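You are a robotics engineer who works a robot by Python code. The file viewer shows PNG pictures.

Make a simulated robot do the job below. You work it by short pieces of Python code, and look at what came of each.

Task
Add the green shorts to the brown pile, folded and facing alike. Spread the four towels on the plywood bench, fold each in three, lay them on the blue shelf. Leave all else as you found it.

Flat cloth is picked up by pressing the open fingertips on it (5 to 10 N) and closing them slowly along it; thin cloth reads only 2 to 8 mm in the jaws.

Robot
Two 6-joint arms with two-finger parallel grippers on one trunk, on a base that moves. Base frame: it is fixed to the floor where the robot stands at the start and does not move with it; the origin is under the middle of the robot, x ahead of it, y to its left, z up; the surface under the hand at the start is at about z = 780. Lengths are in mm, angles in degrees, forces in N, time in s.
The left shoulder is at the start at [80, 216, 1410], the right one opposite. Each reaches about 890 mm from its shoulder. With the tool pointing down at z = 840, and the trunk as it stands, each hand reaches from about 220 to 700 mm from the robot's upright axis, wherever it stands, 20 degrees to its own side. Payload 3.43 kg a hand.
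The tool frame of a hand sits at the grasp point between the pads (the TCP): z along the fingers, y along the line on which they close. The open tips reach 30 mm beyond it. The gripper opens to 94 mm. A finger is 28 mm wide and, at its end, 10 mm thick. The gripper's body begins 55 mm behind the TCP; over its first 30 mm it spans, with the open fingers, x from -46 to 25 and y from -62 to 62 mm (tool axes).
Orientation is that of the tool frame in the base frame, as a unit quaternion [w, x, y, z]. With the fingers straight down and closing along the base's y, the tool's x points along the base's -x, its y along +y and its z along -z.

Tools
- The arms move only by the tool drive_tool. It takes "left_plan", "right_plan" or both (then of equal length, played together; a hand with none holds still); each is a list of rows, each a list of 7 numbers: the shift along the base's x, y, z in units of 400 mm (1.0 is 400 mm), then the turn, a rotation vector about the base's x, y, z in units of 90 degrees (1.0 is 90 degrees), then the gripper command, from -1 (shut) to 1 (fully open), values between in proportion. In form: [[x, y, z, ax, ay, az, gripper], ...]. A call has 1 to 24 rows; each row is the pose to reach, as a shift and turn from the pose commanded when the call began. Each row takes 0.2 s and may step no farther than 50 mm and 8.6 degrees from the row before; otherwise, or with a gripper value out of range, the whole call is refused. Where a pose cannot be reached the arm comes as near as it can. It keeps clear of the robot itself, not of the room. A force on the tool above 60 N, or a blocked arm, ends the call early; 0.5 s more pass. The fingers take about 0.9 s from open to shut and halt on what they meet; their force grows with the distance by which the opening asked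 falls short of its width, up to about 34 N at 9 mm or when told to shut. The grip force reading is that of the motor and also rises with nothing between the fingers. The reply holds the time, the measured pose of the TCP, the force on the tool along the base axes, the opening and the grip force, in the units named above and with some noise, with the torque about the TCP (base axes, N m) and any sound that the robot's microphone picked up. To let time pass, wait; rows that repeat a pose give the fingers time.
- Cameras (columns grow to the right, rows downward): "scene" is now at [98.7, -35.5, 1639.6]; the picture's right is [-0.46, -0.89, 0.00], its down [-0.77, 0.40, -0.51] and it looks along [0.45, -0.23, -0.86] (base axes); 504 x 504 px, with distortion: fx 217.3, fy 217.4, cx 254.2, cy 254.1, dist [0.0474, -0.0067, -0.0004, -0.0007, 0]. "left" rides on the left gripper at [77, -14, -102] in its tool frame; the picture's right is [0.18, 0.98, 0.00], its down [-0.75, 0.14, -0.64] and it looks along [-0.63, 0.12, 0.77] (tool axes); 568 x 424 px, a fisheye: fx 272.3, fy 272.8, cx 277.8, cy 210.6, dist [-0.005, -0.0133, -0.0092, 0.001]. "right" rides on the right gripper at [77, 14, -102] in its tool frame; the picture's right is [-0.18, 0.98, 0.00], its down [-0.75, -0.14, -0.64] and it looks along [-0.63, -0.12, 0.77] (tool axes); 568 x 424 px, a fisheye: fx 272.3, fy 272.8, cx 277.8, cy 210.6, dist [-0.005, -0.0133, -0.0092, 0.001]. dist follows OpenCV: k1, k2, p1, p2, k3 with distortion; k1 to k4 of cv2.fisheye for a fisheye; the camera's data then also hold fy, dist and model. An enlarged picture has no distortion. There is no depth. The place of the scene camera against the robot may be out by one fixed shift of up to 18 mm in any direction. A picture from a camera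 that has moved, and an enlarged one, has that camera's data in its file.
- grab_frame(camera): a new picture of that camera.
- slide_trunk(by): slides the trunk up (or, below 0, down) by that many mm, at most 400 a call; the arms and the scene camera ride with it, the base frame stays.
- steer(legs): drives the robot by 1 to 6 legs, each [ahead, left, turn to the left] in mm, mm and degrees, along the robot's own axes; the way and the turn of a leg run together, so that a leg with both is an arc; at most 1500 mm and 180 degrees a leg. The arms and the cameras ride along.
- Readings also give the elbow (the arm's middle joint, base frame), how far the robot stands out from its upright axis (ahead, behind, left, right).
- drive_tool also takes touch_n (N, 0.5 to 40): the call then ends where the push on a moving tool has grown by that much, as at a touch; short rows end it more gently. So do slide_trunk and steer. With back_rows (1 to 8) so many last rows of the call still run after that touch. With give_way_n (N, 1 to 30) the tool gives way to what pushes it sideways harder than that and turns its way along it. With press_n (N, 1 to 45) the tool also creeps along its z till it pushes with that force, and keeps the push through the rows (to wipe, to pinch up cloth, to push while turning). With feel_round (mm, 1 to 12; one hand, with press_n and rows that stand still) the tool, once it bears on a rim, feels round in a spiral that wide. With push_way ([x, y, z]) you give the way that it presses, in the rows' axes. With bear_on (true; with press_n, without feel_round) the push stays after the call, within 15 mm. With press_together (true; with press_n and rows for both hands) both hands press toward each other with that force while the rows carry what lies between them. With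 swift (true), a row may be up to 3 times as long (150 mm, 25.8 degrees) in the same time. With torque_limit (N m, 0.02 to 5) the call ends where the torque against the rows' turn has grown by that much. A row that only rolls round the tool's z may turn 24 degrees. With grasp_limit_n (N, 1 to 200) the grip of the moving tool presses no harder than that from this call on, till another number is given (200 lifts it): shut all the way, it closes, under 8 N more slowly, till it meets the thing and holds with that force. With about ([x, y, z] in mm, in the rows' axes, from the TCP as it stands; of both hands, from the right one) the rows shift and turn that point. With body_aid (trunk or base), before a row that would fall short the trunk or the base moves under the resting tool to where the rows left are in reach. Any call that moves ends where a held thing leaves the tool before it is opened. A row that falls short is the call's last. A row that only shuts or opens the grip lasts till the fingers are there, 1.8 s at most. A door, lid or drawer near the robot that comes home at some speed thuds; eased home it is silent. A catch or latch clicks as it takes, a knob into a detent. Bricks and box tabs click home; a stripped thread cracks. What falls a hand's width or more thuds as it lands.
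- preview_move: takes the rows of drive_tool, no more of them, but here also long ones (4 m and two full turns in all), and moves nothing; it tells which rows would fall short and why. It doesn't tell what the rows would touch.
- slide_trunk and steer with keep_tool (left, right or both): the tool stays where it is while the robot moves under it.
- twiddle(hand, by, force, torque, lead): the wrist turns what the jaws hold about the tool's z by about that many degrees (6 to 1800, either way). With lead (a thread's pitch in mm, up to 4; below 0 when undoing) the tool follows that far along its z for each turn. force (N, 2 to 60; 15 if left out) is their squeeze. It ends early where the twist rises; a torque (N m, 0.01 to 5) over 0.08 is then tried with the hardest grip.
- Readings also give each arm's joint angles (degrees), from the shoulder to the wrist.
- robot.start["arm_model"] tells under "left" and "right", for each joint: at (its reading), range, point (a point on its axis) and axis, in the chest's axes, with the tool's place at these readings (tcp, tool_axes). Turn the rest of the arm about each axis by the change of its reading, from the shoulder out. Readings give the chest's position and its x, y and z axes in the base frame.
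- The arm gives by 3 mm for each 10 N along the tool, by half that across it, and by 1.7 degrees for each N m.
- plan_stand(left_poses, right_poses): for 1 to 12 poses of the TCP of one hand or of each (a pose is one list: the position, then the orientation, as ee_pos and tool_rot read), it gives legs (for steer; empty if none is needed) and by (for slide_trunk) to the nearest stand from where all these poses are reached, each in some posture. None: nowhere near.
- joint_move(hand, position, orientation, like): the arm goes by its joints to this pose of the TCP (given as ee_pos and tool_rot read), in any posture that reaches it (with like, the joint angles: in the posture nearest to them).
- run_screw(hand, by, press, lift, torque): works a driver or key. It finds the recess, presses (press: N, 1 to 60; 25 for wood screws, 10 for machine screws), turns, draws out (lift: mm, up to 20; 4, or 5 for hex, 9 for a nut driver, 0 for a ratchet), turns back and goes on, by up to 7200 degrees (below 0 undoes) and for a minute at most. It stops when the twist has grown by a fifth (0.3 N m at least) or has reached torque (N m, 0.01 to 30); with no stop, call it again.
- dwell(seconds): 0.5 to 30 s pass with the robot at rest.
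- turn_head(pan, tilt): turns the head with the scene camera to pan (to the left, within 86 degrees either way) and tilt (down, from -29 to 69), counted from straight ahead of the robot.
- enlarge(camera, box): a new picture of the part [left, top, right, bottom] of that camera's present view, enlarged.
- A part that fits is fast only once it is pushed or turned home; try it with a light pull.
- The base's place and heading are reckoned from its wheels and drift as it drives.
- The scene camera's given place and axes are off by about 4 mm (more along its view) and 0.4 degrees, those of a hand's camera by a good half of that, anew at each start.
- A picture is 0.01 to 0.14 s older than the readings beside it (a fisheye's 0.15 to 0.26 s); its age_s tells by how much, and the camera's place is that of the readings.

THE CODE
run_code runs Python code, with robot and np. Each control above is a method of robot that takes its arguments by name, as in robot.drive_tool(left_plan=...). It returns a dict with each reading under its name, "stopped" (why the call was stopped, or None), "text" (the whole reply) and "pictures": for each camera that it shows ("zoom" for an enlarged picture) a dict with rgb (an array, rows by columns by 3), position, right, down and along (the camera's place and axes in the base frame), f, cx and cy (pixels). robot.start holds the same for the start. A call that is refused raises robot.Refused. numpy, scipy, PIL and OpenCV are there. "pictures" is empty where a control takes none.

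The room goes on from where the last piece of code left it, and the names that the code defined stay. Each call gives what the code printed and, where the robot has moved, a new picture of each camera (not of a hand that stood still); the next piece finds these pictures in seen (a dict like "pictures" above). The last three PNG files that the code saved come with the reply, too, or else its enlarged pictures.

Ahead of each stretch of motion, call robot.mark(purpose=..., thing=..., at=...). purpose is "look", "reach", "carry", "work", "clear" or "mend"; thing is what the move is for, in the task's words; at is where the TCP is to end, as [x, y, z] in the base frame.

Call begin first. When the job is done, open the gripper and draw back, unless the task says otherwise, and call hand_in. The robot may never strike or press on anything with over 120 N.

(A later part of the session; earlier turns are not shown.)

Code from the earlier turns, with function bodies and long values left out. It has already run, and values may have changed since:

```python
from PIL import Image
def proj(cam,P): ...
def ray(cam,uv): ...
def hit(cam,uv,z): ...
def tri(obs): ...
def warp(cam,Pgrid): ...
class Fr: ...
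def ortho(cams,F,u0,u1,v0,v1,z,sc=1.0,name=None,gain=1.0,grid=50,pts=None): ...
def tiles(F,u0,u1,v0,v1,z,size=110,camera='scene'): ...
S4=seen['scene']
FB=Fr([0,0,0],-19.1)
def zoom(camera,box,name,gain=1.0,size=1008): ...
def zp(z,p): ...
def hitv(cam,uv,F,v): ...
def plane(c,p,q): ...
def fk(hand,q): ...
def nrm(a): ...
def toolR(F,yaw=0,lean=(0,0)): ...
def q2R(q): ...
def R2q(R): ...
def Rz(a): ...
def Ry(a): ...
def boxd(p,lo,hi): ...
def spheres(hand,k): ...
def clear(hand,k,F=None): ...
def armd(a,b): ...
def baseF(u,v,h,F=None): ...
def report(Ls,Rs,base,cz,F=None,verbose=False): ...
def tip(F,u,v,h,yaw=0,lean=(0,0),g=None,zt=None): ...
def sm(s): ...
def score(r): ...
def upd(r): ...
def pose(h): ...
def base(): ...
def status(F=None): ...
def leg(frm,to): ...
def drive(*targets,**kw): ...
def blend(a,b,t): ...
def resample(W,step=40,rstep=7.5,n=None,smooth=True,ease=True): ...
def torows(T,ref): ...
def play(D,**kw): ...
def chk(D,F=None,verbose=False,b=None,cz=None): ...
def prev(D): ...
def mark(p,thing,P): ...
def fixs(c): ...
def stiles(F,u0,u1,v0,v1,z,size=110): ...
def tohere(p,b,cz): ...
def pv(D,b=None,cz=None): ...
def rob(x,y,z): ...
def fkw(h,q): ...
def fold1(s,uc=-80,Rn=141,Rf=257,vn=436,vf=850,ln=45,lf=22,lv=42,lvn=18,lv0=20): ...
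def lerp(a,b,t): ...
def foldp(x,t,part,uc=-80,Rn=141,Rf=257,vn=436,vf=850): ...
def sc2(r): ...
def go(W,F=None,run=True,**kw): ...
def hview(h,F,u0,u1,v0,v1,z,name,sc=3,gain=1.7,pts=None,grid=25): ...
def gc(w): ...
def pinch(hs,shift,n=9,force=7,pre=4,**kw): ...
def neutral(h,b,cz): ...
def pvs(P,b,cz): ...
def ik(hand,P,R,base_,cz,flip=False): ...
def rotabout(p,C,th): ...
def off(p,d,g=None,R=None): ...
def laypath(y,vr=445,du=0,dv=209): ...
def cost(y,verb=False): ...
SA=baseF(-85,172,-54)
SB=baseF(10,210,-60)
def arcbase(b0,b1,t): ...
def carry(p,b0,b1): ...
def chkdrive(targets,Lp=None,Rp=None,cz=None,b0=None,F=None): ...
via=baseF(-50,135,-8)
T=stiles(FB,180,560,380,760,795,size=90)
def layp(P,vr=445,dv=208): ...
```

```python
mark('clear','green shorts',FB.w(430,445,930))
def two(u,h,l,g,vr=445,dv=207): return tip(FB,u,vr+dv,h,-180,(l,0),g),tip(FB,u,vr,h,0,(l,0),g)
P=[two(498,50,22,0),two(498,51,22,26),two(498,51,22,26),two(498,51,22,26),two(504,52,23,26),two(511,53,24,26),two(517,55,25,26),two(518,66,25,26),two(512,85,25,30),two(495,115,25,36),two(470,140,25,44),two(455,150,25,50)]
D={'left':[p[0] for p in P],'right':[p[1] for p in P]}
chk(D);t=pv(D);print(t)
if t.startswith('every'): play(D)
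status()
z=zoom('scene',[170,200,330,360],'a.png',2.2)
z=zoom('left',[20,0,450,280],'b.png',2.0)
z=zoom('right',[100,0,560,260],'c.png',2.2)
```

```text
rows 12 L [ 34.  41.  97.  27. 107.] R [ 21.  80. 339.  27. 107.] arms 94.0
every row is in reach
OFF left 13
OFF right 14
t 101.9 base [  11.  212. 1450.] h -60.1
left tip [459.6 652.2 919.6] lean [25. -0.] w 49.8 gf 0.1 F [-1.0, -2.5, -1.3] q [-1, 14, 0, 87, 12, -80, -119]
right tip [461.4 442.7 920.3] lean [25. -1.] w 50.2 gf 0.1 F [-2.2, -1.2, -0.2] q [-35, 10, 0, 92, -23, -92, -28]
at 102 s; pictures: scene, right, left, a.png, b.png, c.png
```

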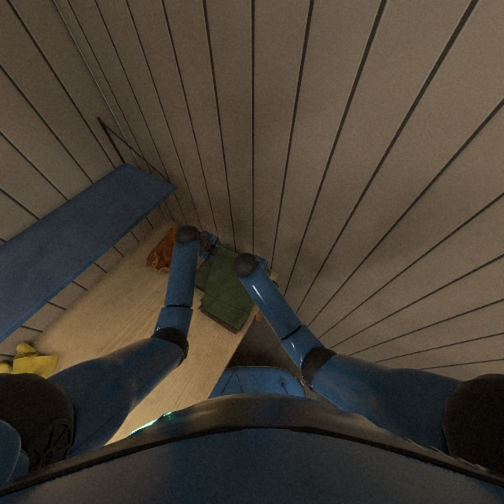

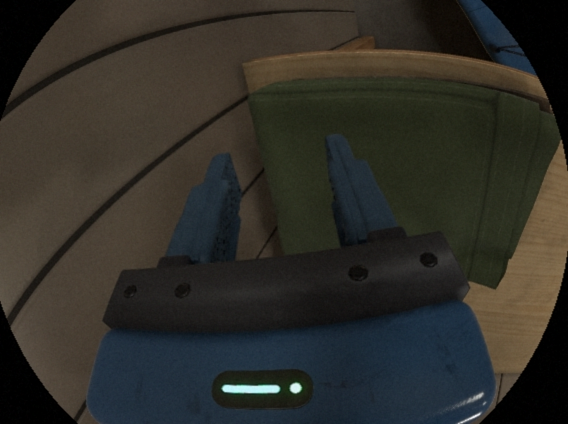

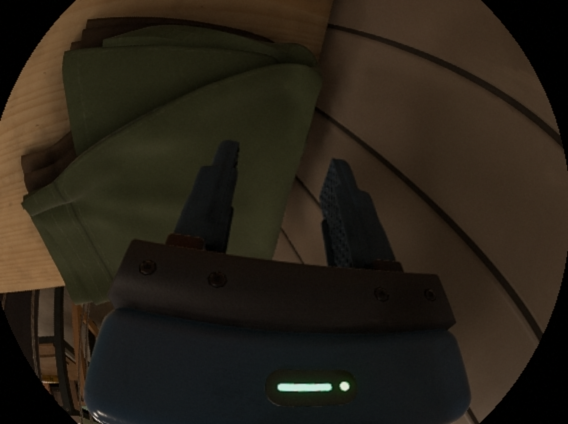

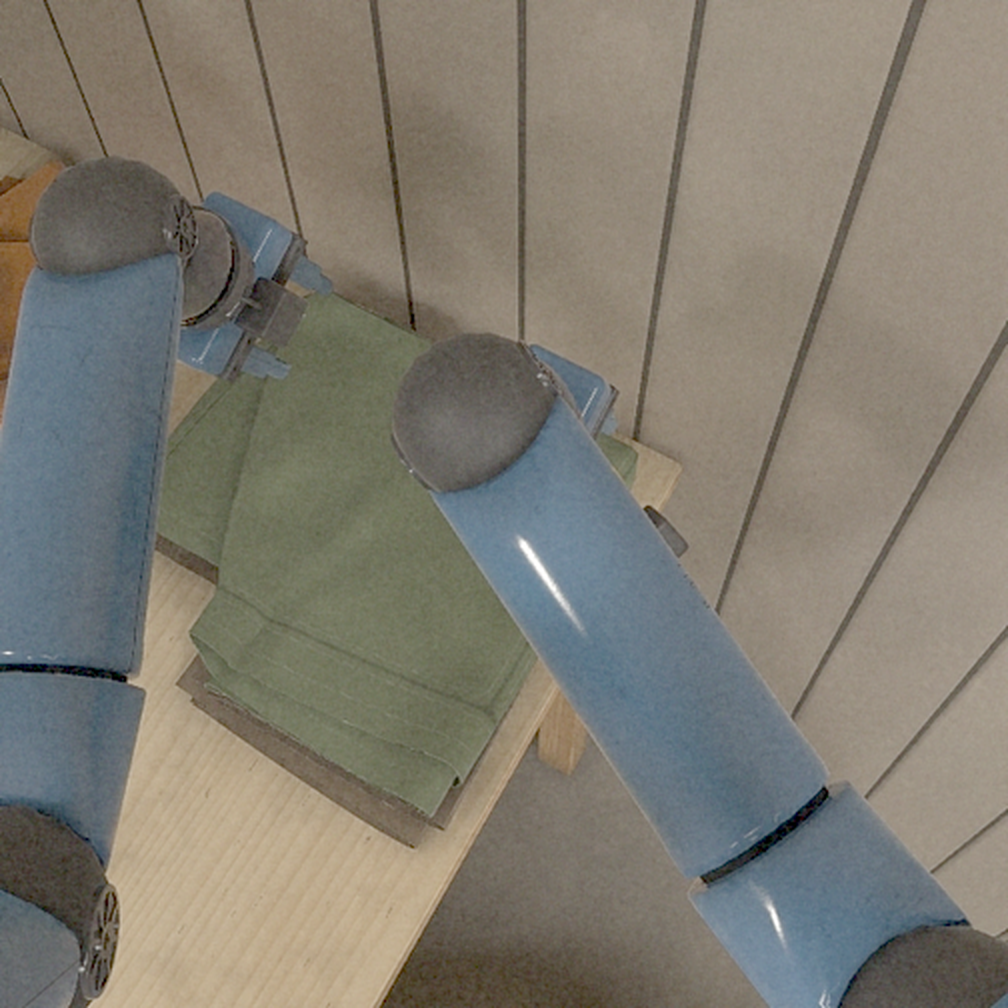

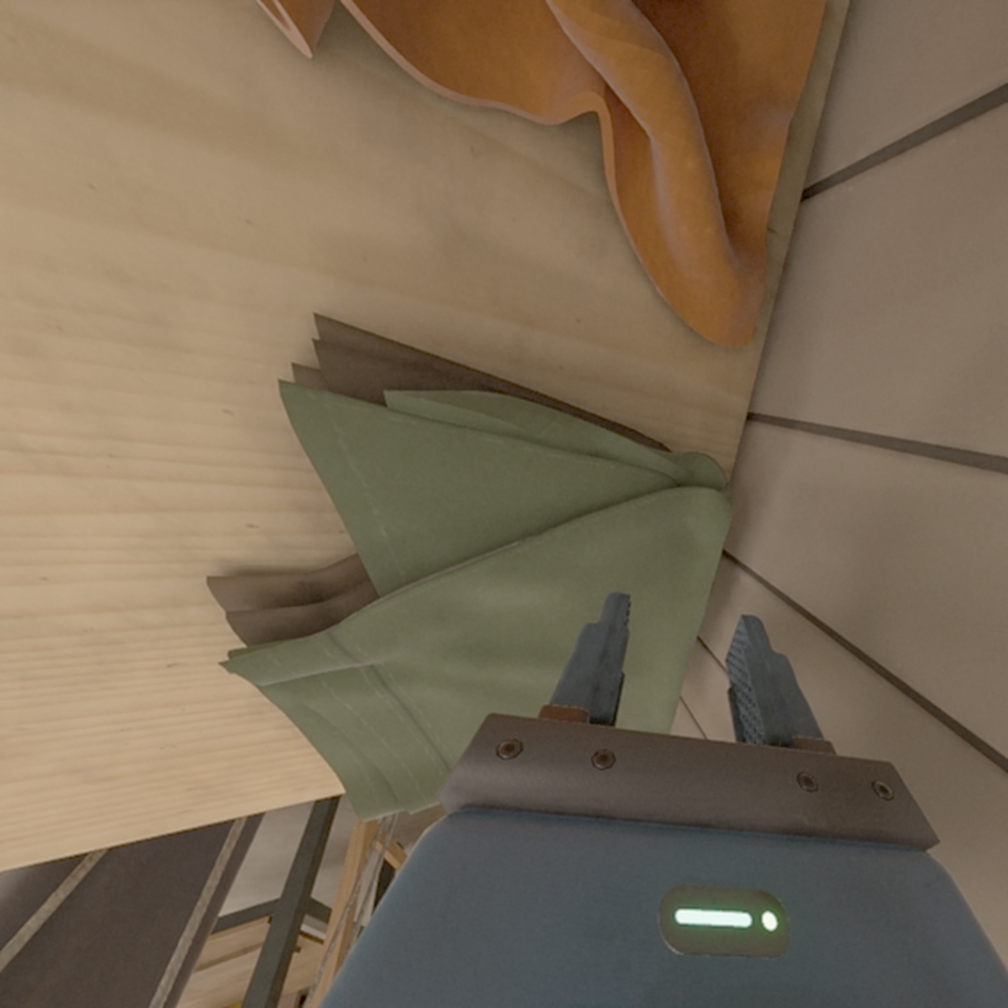

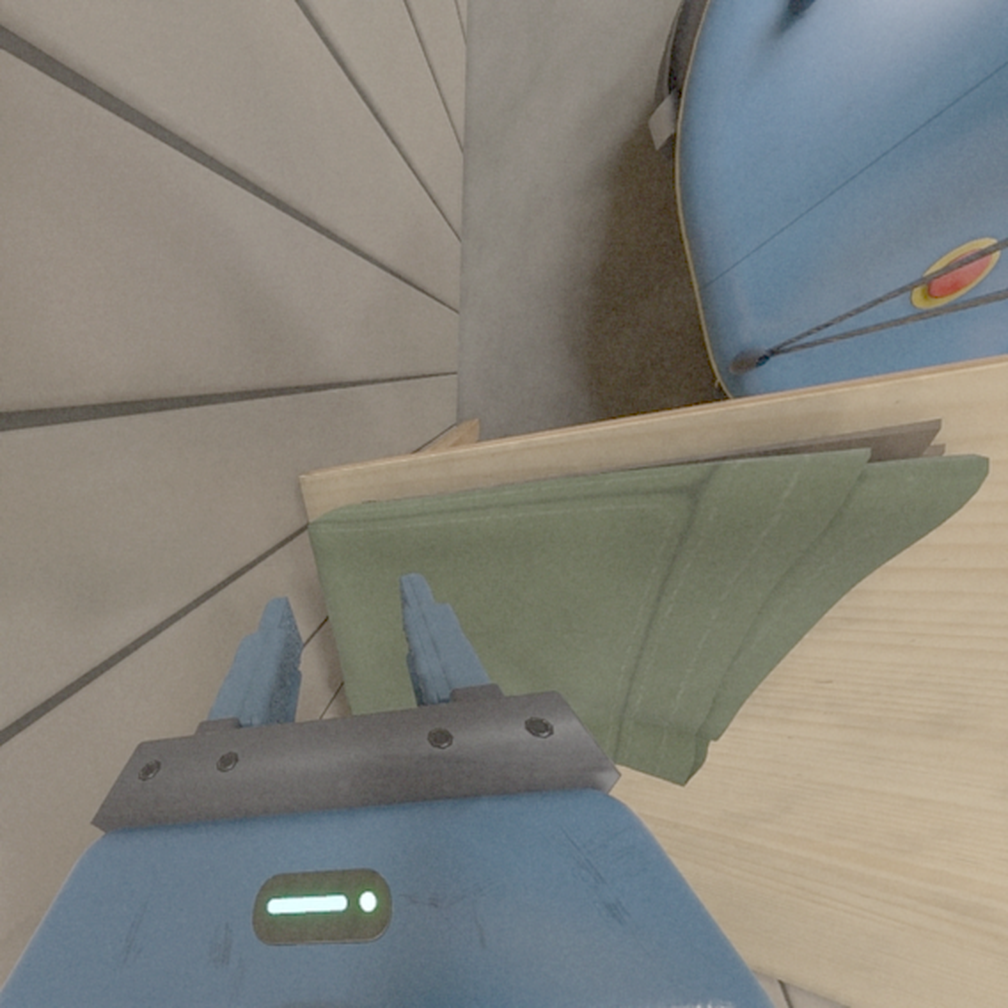

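```python
upd(robot.turn_head(pan=28,tilt=52))
T=stiles(FB,270,570,730,1030,800,size=60)
ortho(T,FB,240,600,700,1080,800,2.6,'a.png',gain=1.9,grid=50);
ortho(Tb_ if 'Tb_' in dir() else [S4],FB,240,600,700,1080,800,2.6,None)
uv,_=proj(seen['scene'] if False else robot.grab_frame(camera='scene')['pictures']['scene'],FB.w(420,880,800));print(uv)
z=zoom('scene',[uv[0]-40,uv[1]-40,uv[0]+40,uv[1]+40],'b.png',2.0)
im=Image.open('004_zoom.png') if False else None
import os;print(sorted(os.listdir('.'))[:12])
```

```text
[249.90997695 257.70320868]
['.link', '.mark', '.new', '.shown', 'a.png', 'b.png', 'c.png', 'now.json', 'pics', 'printed.txt']
at 103 s; pictures: scene, a.png, b.png
```

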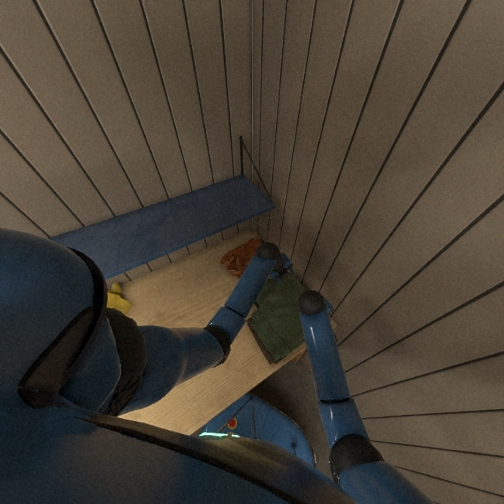

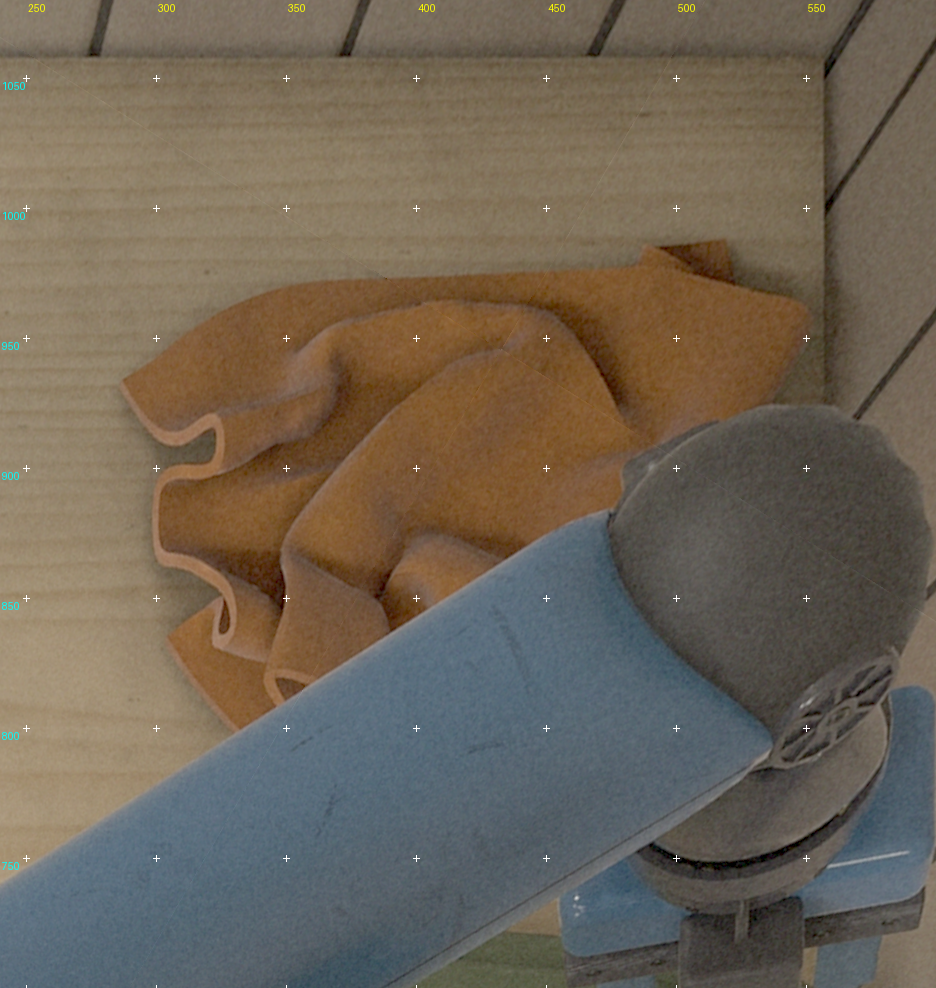

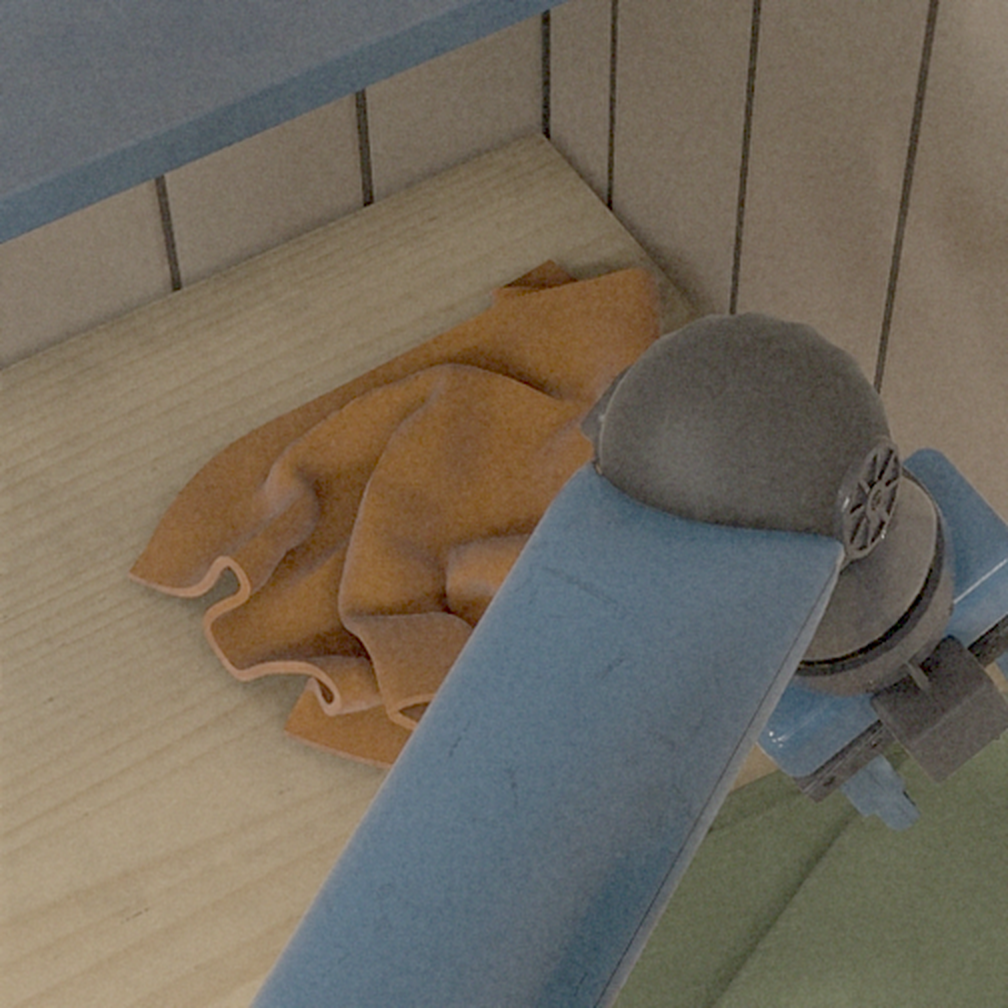

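```python
SC=baseF(30,190,0)
chkdrive([SC])
mark('reach','orange towel',FB.w(315,825,815))
drive(SC);status()
upd(robot.turn_head(pan=0,tilt=58))
T=stiles(FB,230,570,380,1030,800,size=70)
ortho(T,FB,200,600,370,780,815,2.4,'a.png',gain=1.9,grid=50);
ortho(T,FB,240,600,700,1050,790,2.8,'b.png',gain=1.9,grid=25);
```

```text
drive: L [ 22.  84. 192.] R [121.  83. 191.] base 61
t 106.5 base [  30.  191. 1450.] h -0.4
left tip [-123.6  800.3  919.6] lean [13. 21.] w 49.8 gf 0.1 F [0.4, -1.7, -0.9] q [-1, 14, 0, 87, 12, -80, -119]
right tip [ 57.9 695.8 920.1] lean [14. 21.] w 50.2 gf 0.1 F [0.1, -0.8, -0.6] q [-35, 10, 0, 92, -23, -92, -27]
at 108 s; pictures: scene, right, left, a.png, b.png
```

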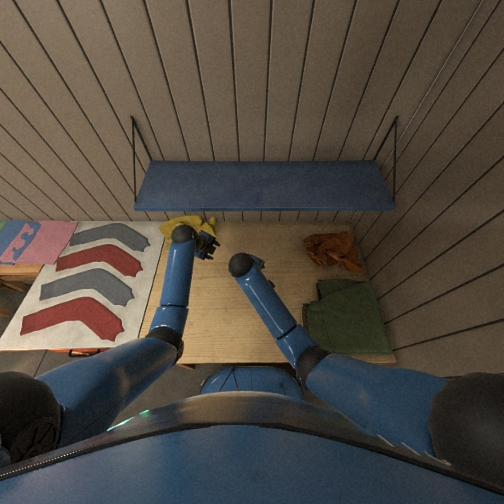

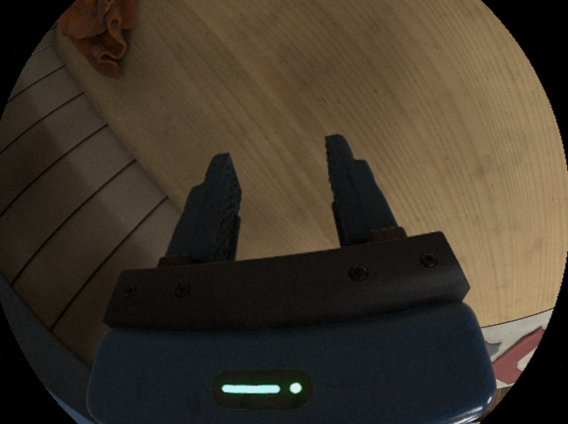

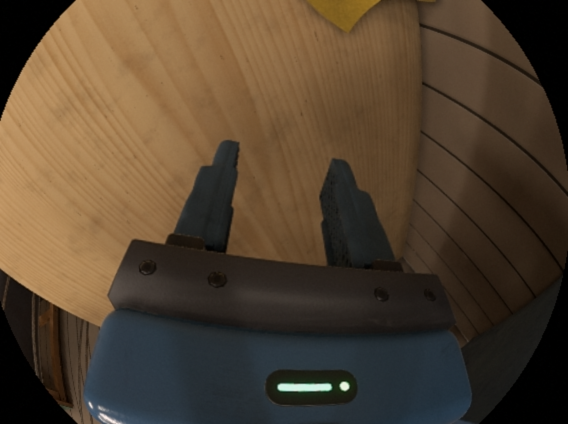

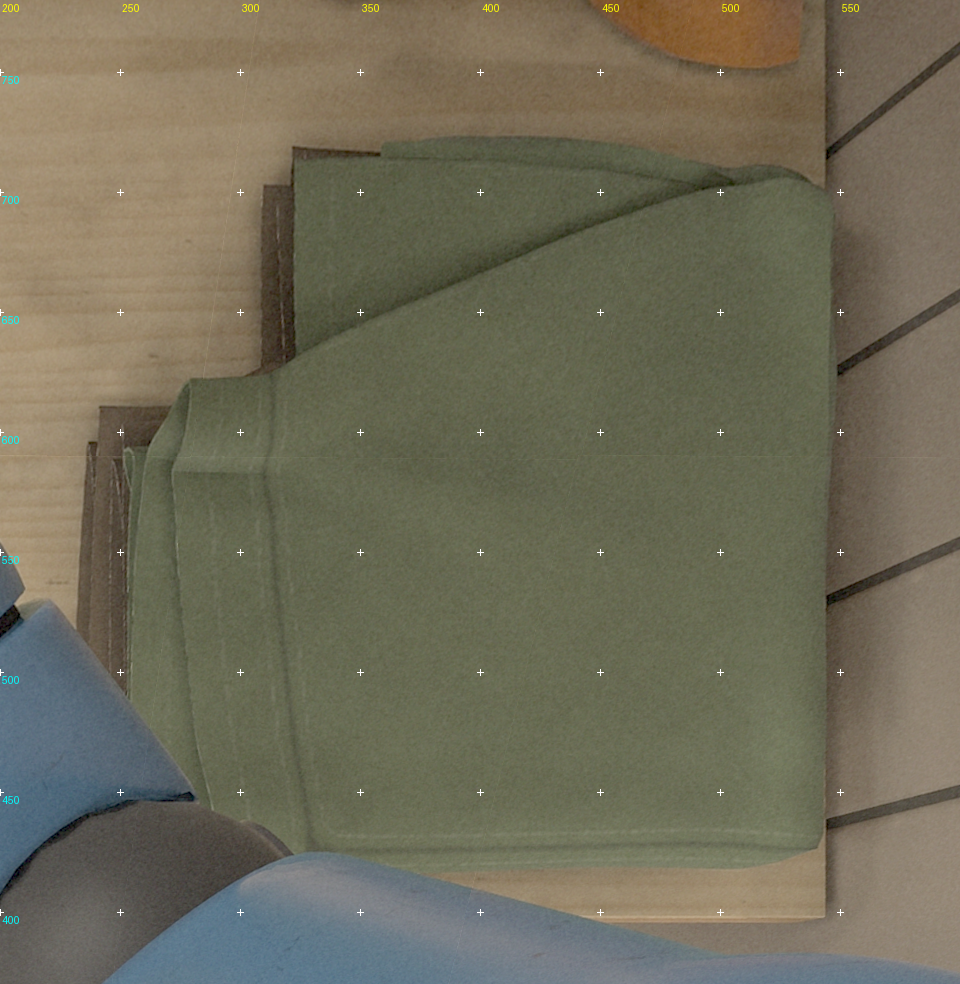

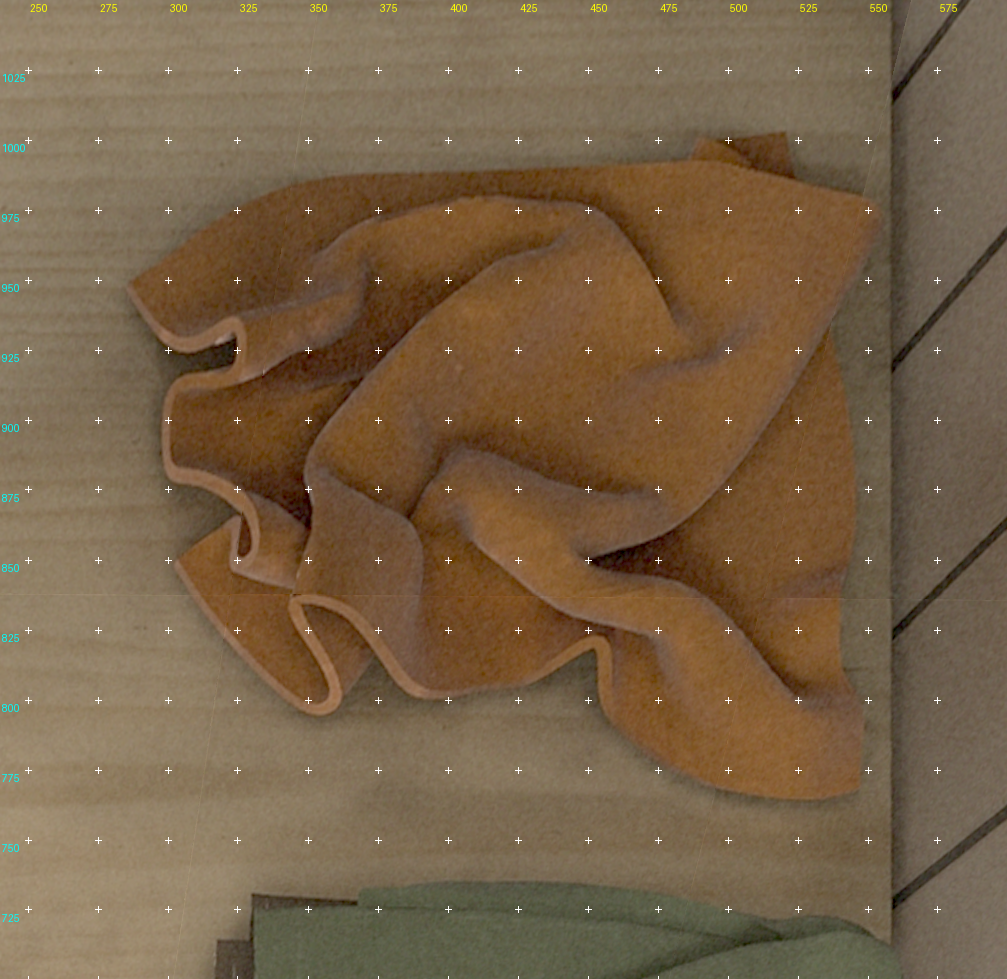

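```python
upd(robot.slide_trunk(by=-70))
go({'right':[tip(FB,220,790,90,25,(5,20),42),tip(FB,312,838,50,12,(0,20),42)],
    'left':[tip(FB,-170,680,110,-80,(5,15),50),tip(FB,-220,560,110,-40,(0,12),50)]});status()
hview('right',FB,240,420,760,940,785,'a.png',sc=5,gain=2.0)
z=zoom('right',[150,40,410,260],'b.png',2.0)
```

```text
rows 12 L [ 12. 149.  89. 262. 127.] R [ 23.  91.  54. 180. 120.] arms 113.0
t 112.1 base [  30.  190. 1380.] h -0.5
left tip [-220.   560.   891.4] lean [-0. 12.] w 49.8 gf 0.1 F [0.0, -0.8, 0.2] q [9, -16, 0, 130, 2, -103, -48]
right tip [312.6 837.7 831.8] lean [ 0. 20.] w 41.3 gf 0.0 F [-1.7, 1.0, -1.1] q [7, 23, 0, 72, 2, -76, -20]
at 112 s; pictures: scene, right, left, a.png, b.png
```

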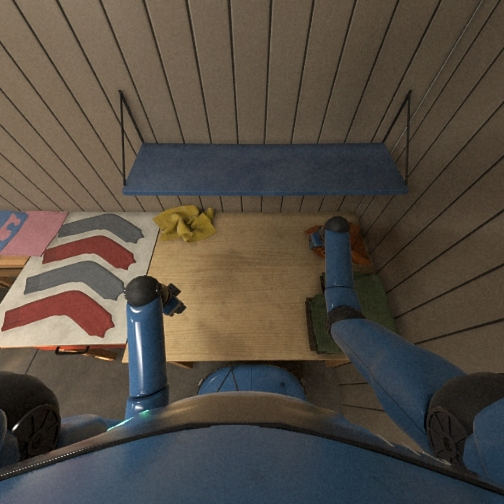

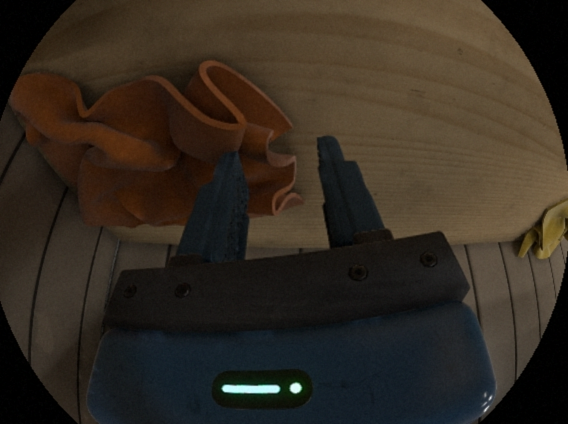

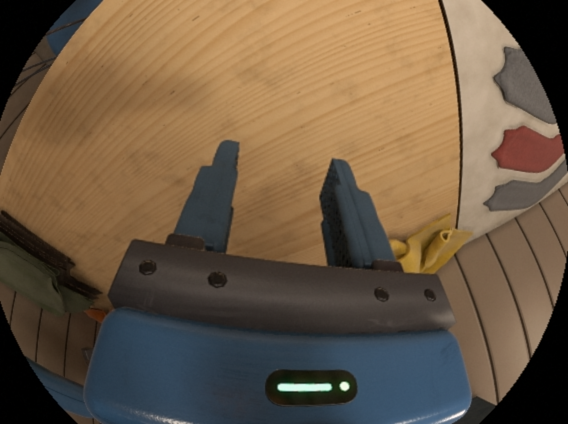

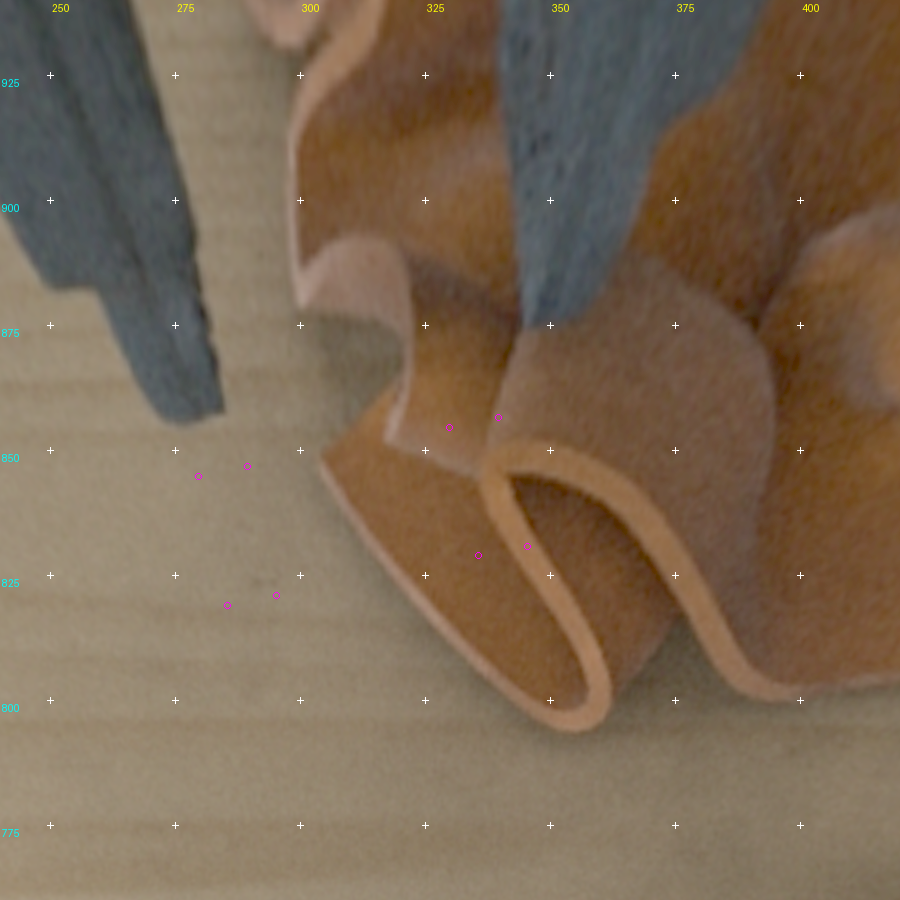

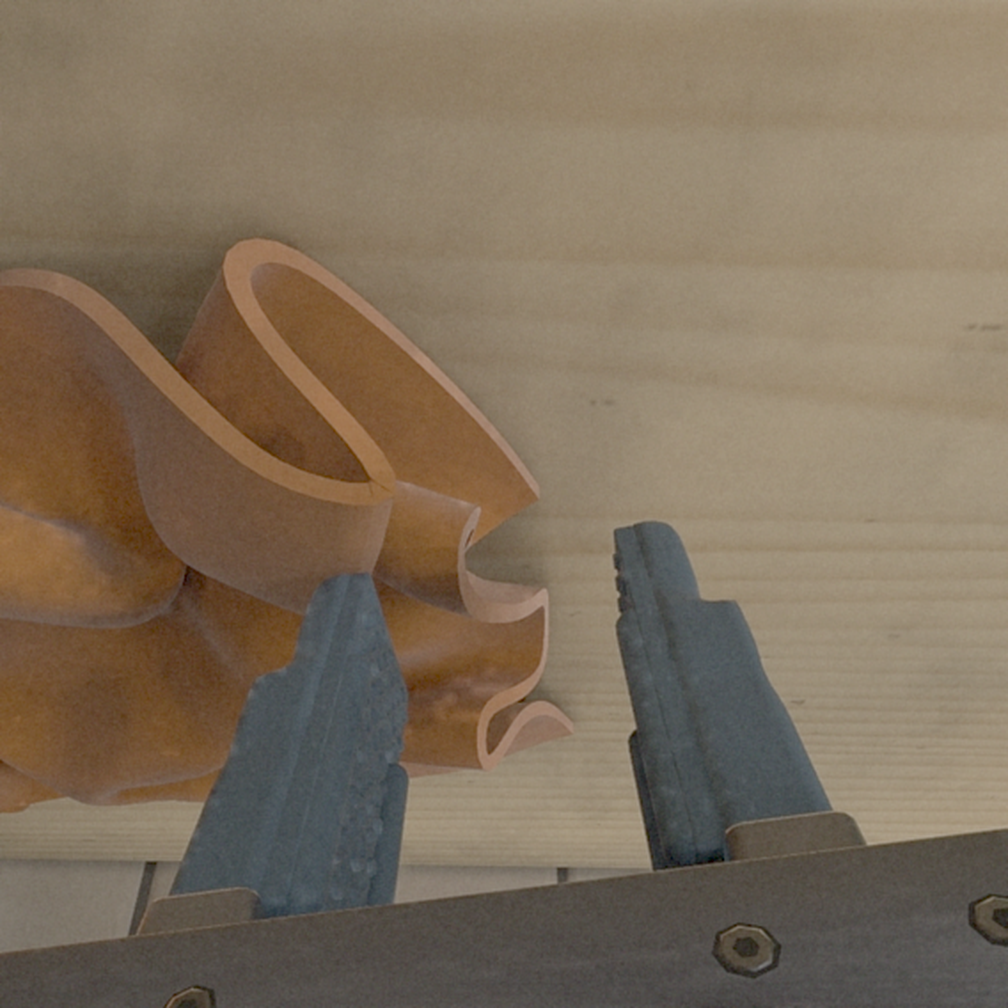

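```python
e=nrm([0.67,-0.74]);n_=np.array([0.74,0.67]);c=np.array([304,848])+30*e+8*n_;print(c)
mark('reach','orange towel',FB.w(*c,815))
go({'right':[tip(FB,c[0]-10,c[1]-9,38,-48,(2,3),40),tip(FB,c[0]-2,c[1]-2,16,-48,(1,1),40),tip(FB,*c,4,-48,(1,1),40)]},step=20);status()
r=pinch(['right'],{},n=8,force=7,pre=3);status()
z=zoom('right',[150,40,410,260],'b.png',2.0)
```

```text
[330.0552676  831.12104772]
rows 11 L [ 12. 330. 240. 468. 182.] R [ 31.  15.  27. 163.  86.] arms 319.0
t 114.9 base [  29.  189. 1380.] h -0.5
left tip [-219.9  559.3  891.1] lean [-0. 12.] w 49.8 gf 0.1 F [-0.4, -1.6, 1.4] q [8, -16, 0, 130, 2, -103, -47]
right tip [330.5 831.4 789.7] lean [1. 1.] w 37.4 gf 0.7 F [-2.0, 0.8, 9.7] q [8, 40, 0, 37, -1, -76, 40]
t 122.8 base [  29.  189. 1380.] h -0.5
left tip [-220.2  559.3  891.3] lean [-0. 12.] w 49.8 gf 0.0 F [-0.3, -1.5, 1.4] q [8, -16, 0, 130, 2, -103, -47]
right tip [329.7 832.2 789.7] lean [1. 1.] w 7.8 gf 10.9 F [-2.4, 0.7, 6.9] q [8, 40, 0, 38, -1, -76, 40]
at 123 s; pictures: scene, right, b.png
```

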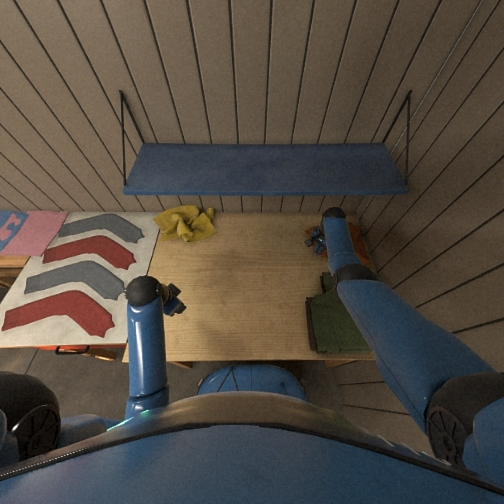

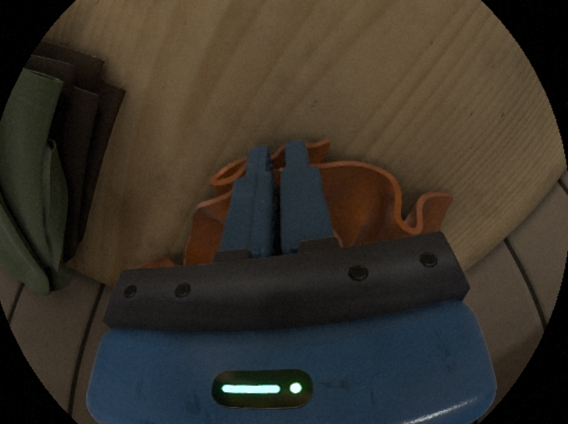

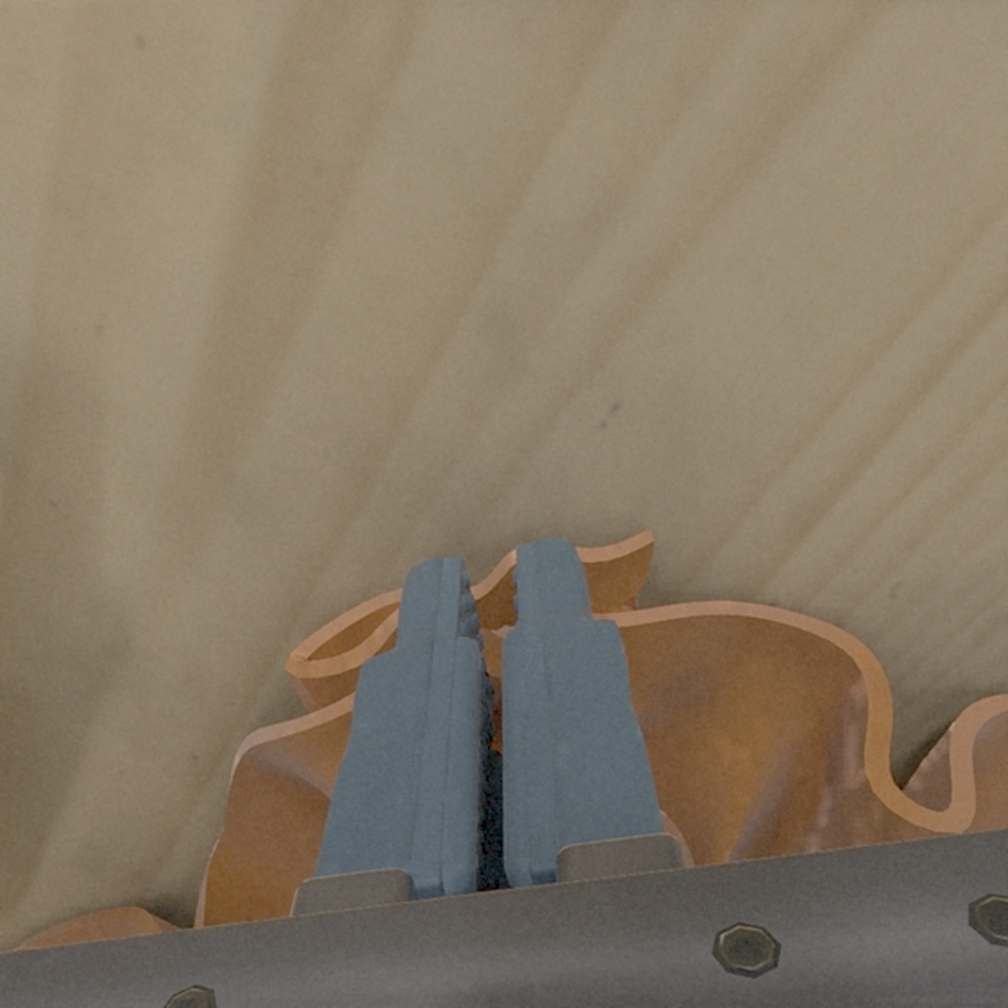

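```python
mark('work','orange towel',FB.w(90,520,880))
go({'right':[tip(FB,305,822,35,-48,(3,12)),tip(FB,220,800,100,-45,(8,22)),tip(FB,70,770,150,-35,(5,28)),tip(FB,20,690,150,-20,(0,25))]},step=30);status()
z=zoom('scene',[190,190,380,330],'a.png',1.7)
```

```text
rows 15 L [ 12. 329. 241. 469. 181.] R [ 18.  36.  45. 174.  96.] arms 112.0
t 126.3 base [  29.  190. 1380.] h -0.5
left tip [-219.8  560.1  891. ] lean [-0. 12.] w 49.8 gf 0.0 F [-0.7, -1.8, 1.1] q [8, -16, 0, 130, 2, -103, -47]
right tip [ 20.  688.9 928.2] lean [-0. 24.] w 6.9 gf 7.8 F [0.3, -2.2, 1.7] q [-35, 9, 0, 108, -14, -97, 51]
at 127 s; pictures: scene, right, a.png
```

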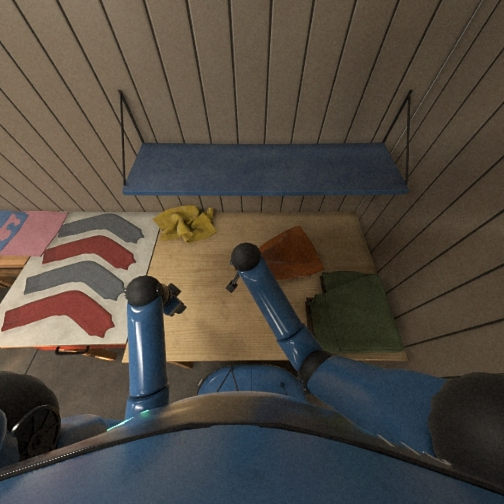

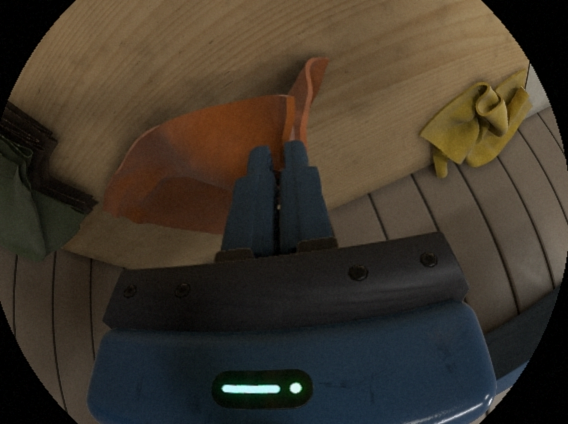

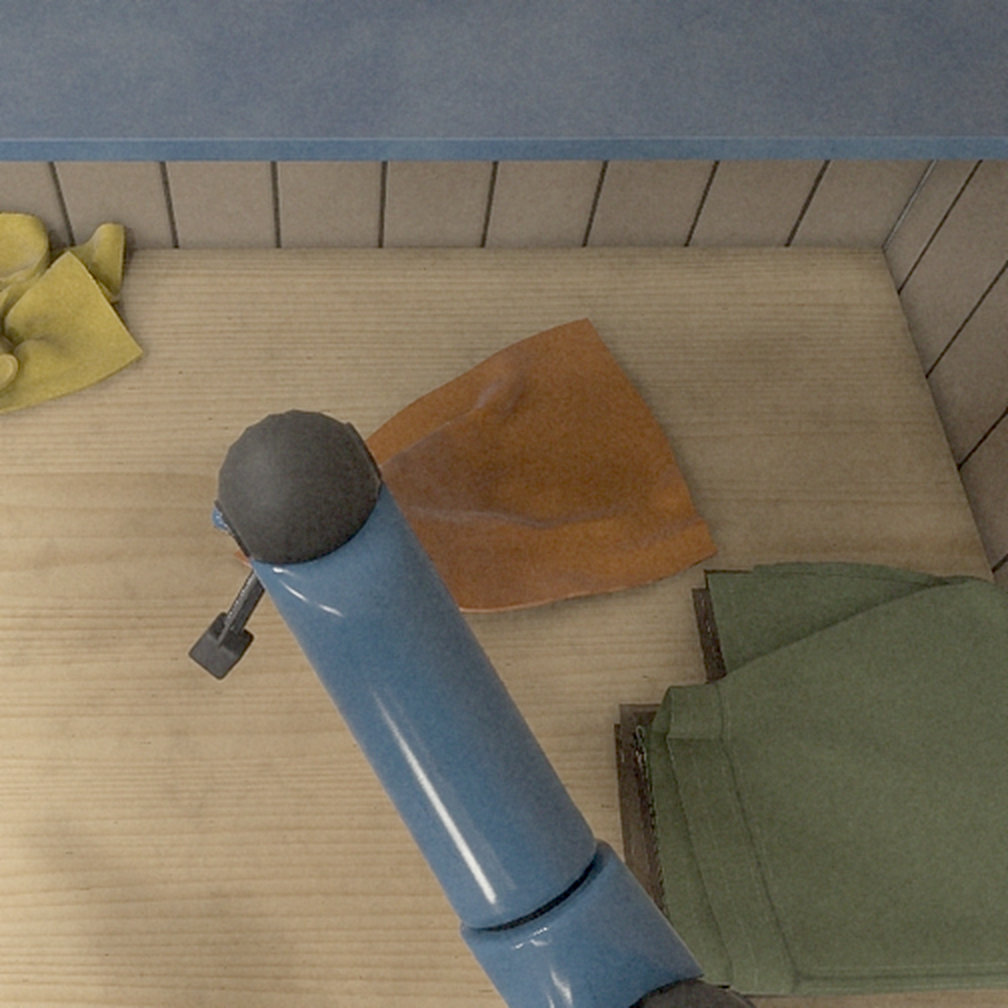

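```python
T=stiles(FB,-100,400,600,1030,785,size=80)
ortho(T,FB,-150,420,560,1050,785,1.8,'a.png',gain=1.7,grid=50);
z=zoom('right',[90,20,400,260],'b.png',2.0)
z=zoom('left',[0,150,280,424],'c.png',2.0)
```

```text
at 127 s; pictures: a.png, b.png, c.png
```

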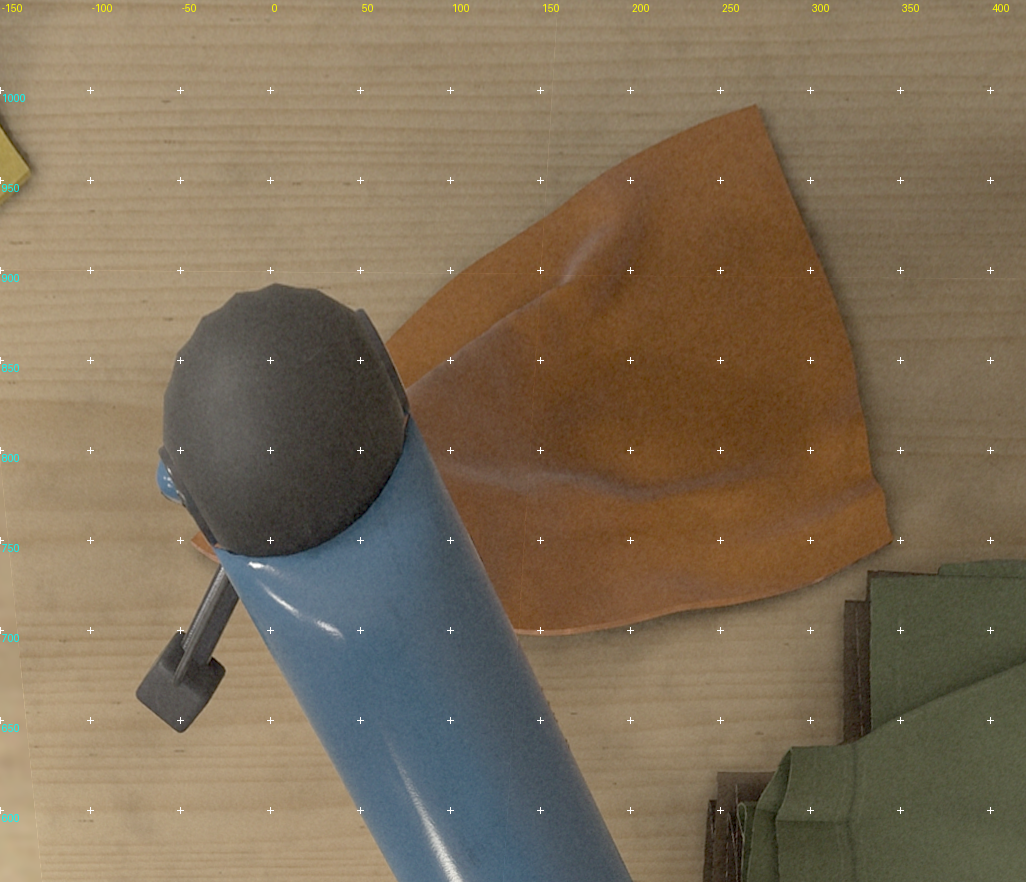

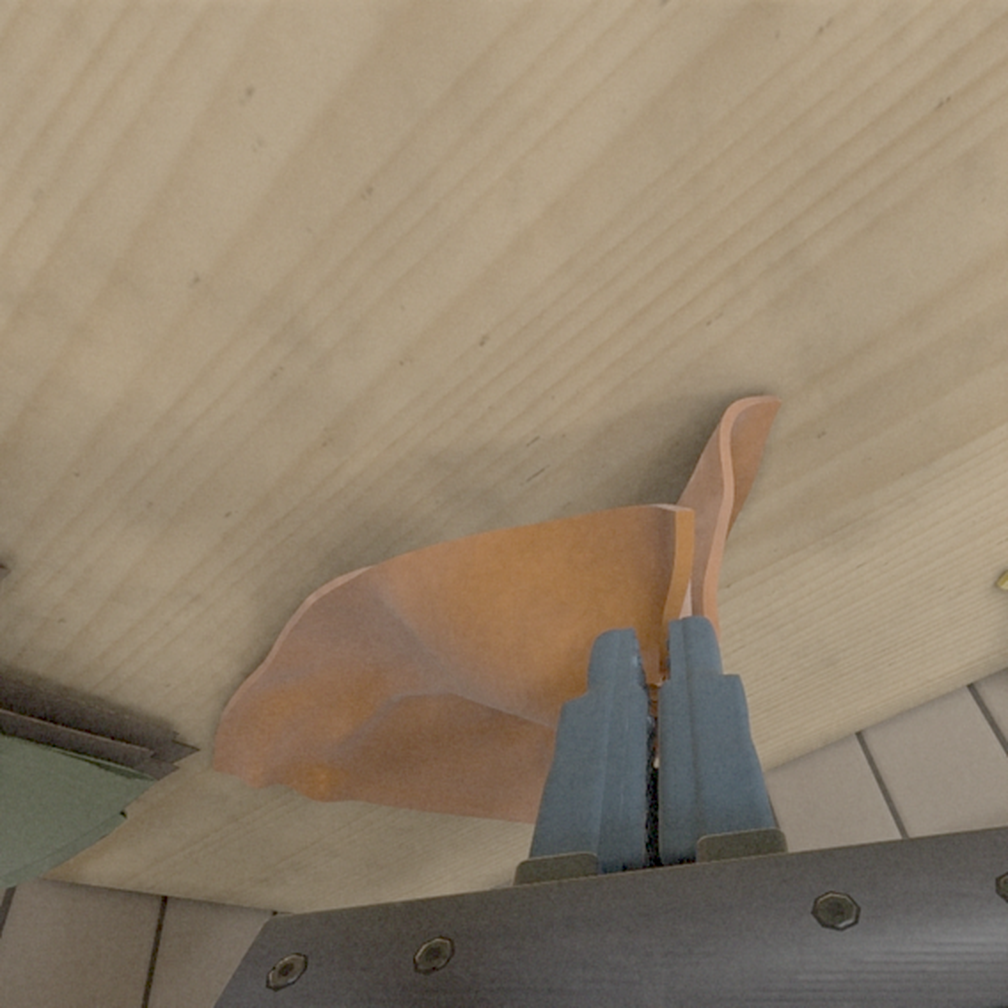

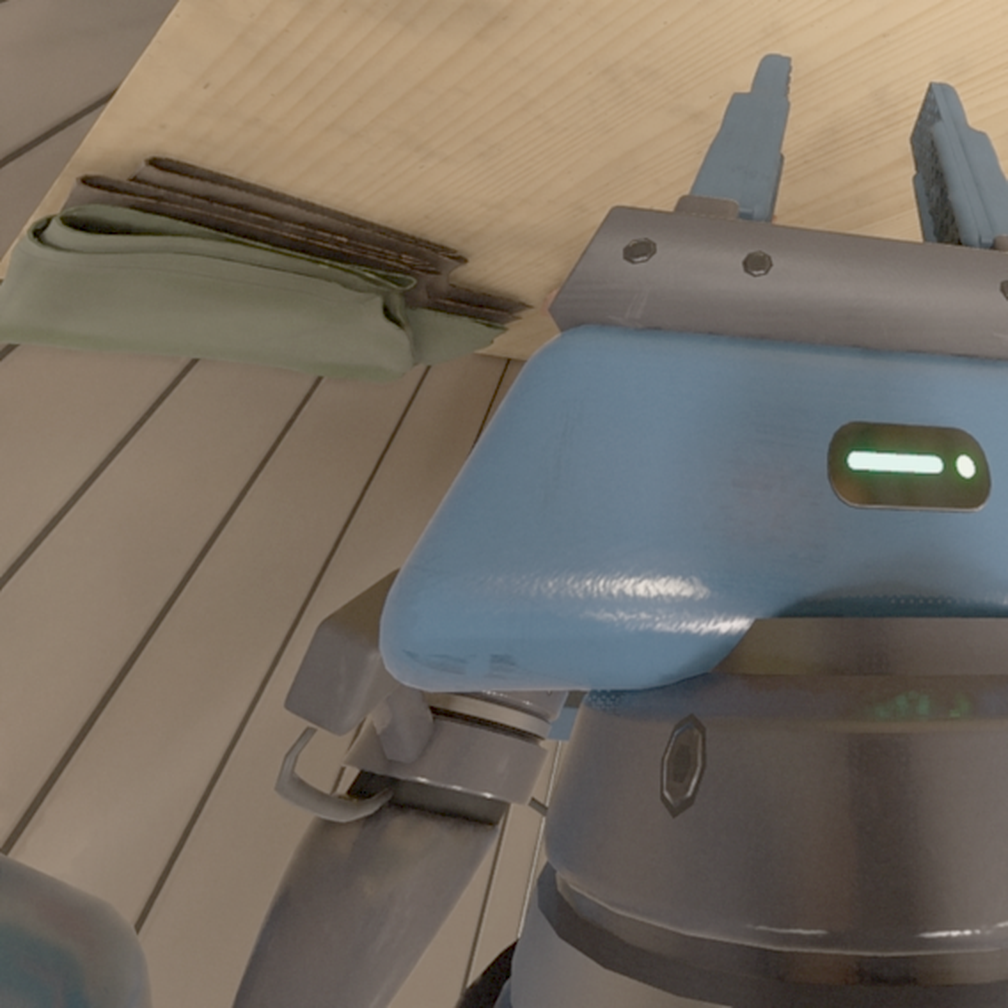

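```python
go({'right':[tip(FB,55,640,100,-25,(0,20)),tip(FB,95,590,40,-35,(0,12))],
    'left':[tip(FB,-200,620,110,-40,(0,12),45),tip(FB,-170,680,100,-45,(0,12),45)]},step=22);status()
T=stiles(FB,-150,400,520,1030,785,size=80)
ortho(T,FB,-170,400,520,1010,785,1.8,'a.png',gain=1.7,grid=50);
hview('left',FB,-170,130,580,880,785,'b.png',sc=3,gain=1.7);
```

```text
rows 9 L [ 11. 235. 134. 347. 172.] R [ 18. 226. 153. 258. 113.] arms 108.0
t 128.9 base [  30.  190. 1380.] h -0.5
left tip [-169.6  679.8  882. ] lean [ 0. 12.] w 46.7 gf 0.0 F [-1.2, -1.5, 0.4] q [-2, 3, 0, 111, 0, -102, -43]
right tip [ 95.  589.8 821.9] lean [-0. 12.] w 6.7 gf 6.9 F [1.2, -0.5, 1.3] q [-30, -7, 0, 110, -6, -92, 63]
at 129 s; pictures: scene, right, left, a.png, b.png
```

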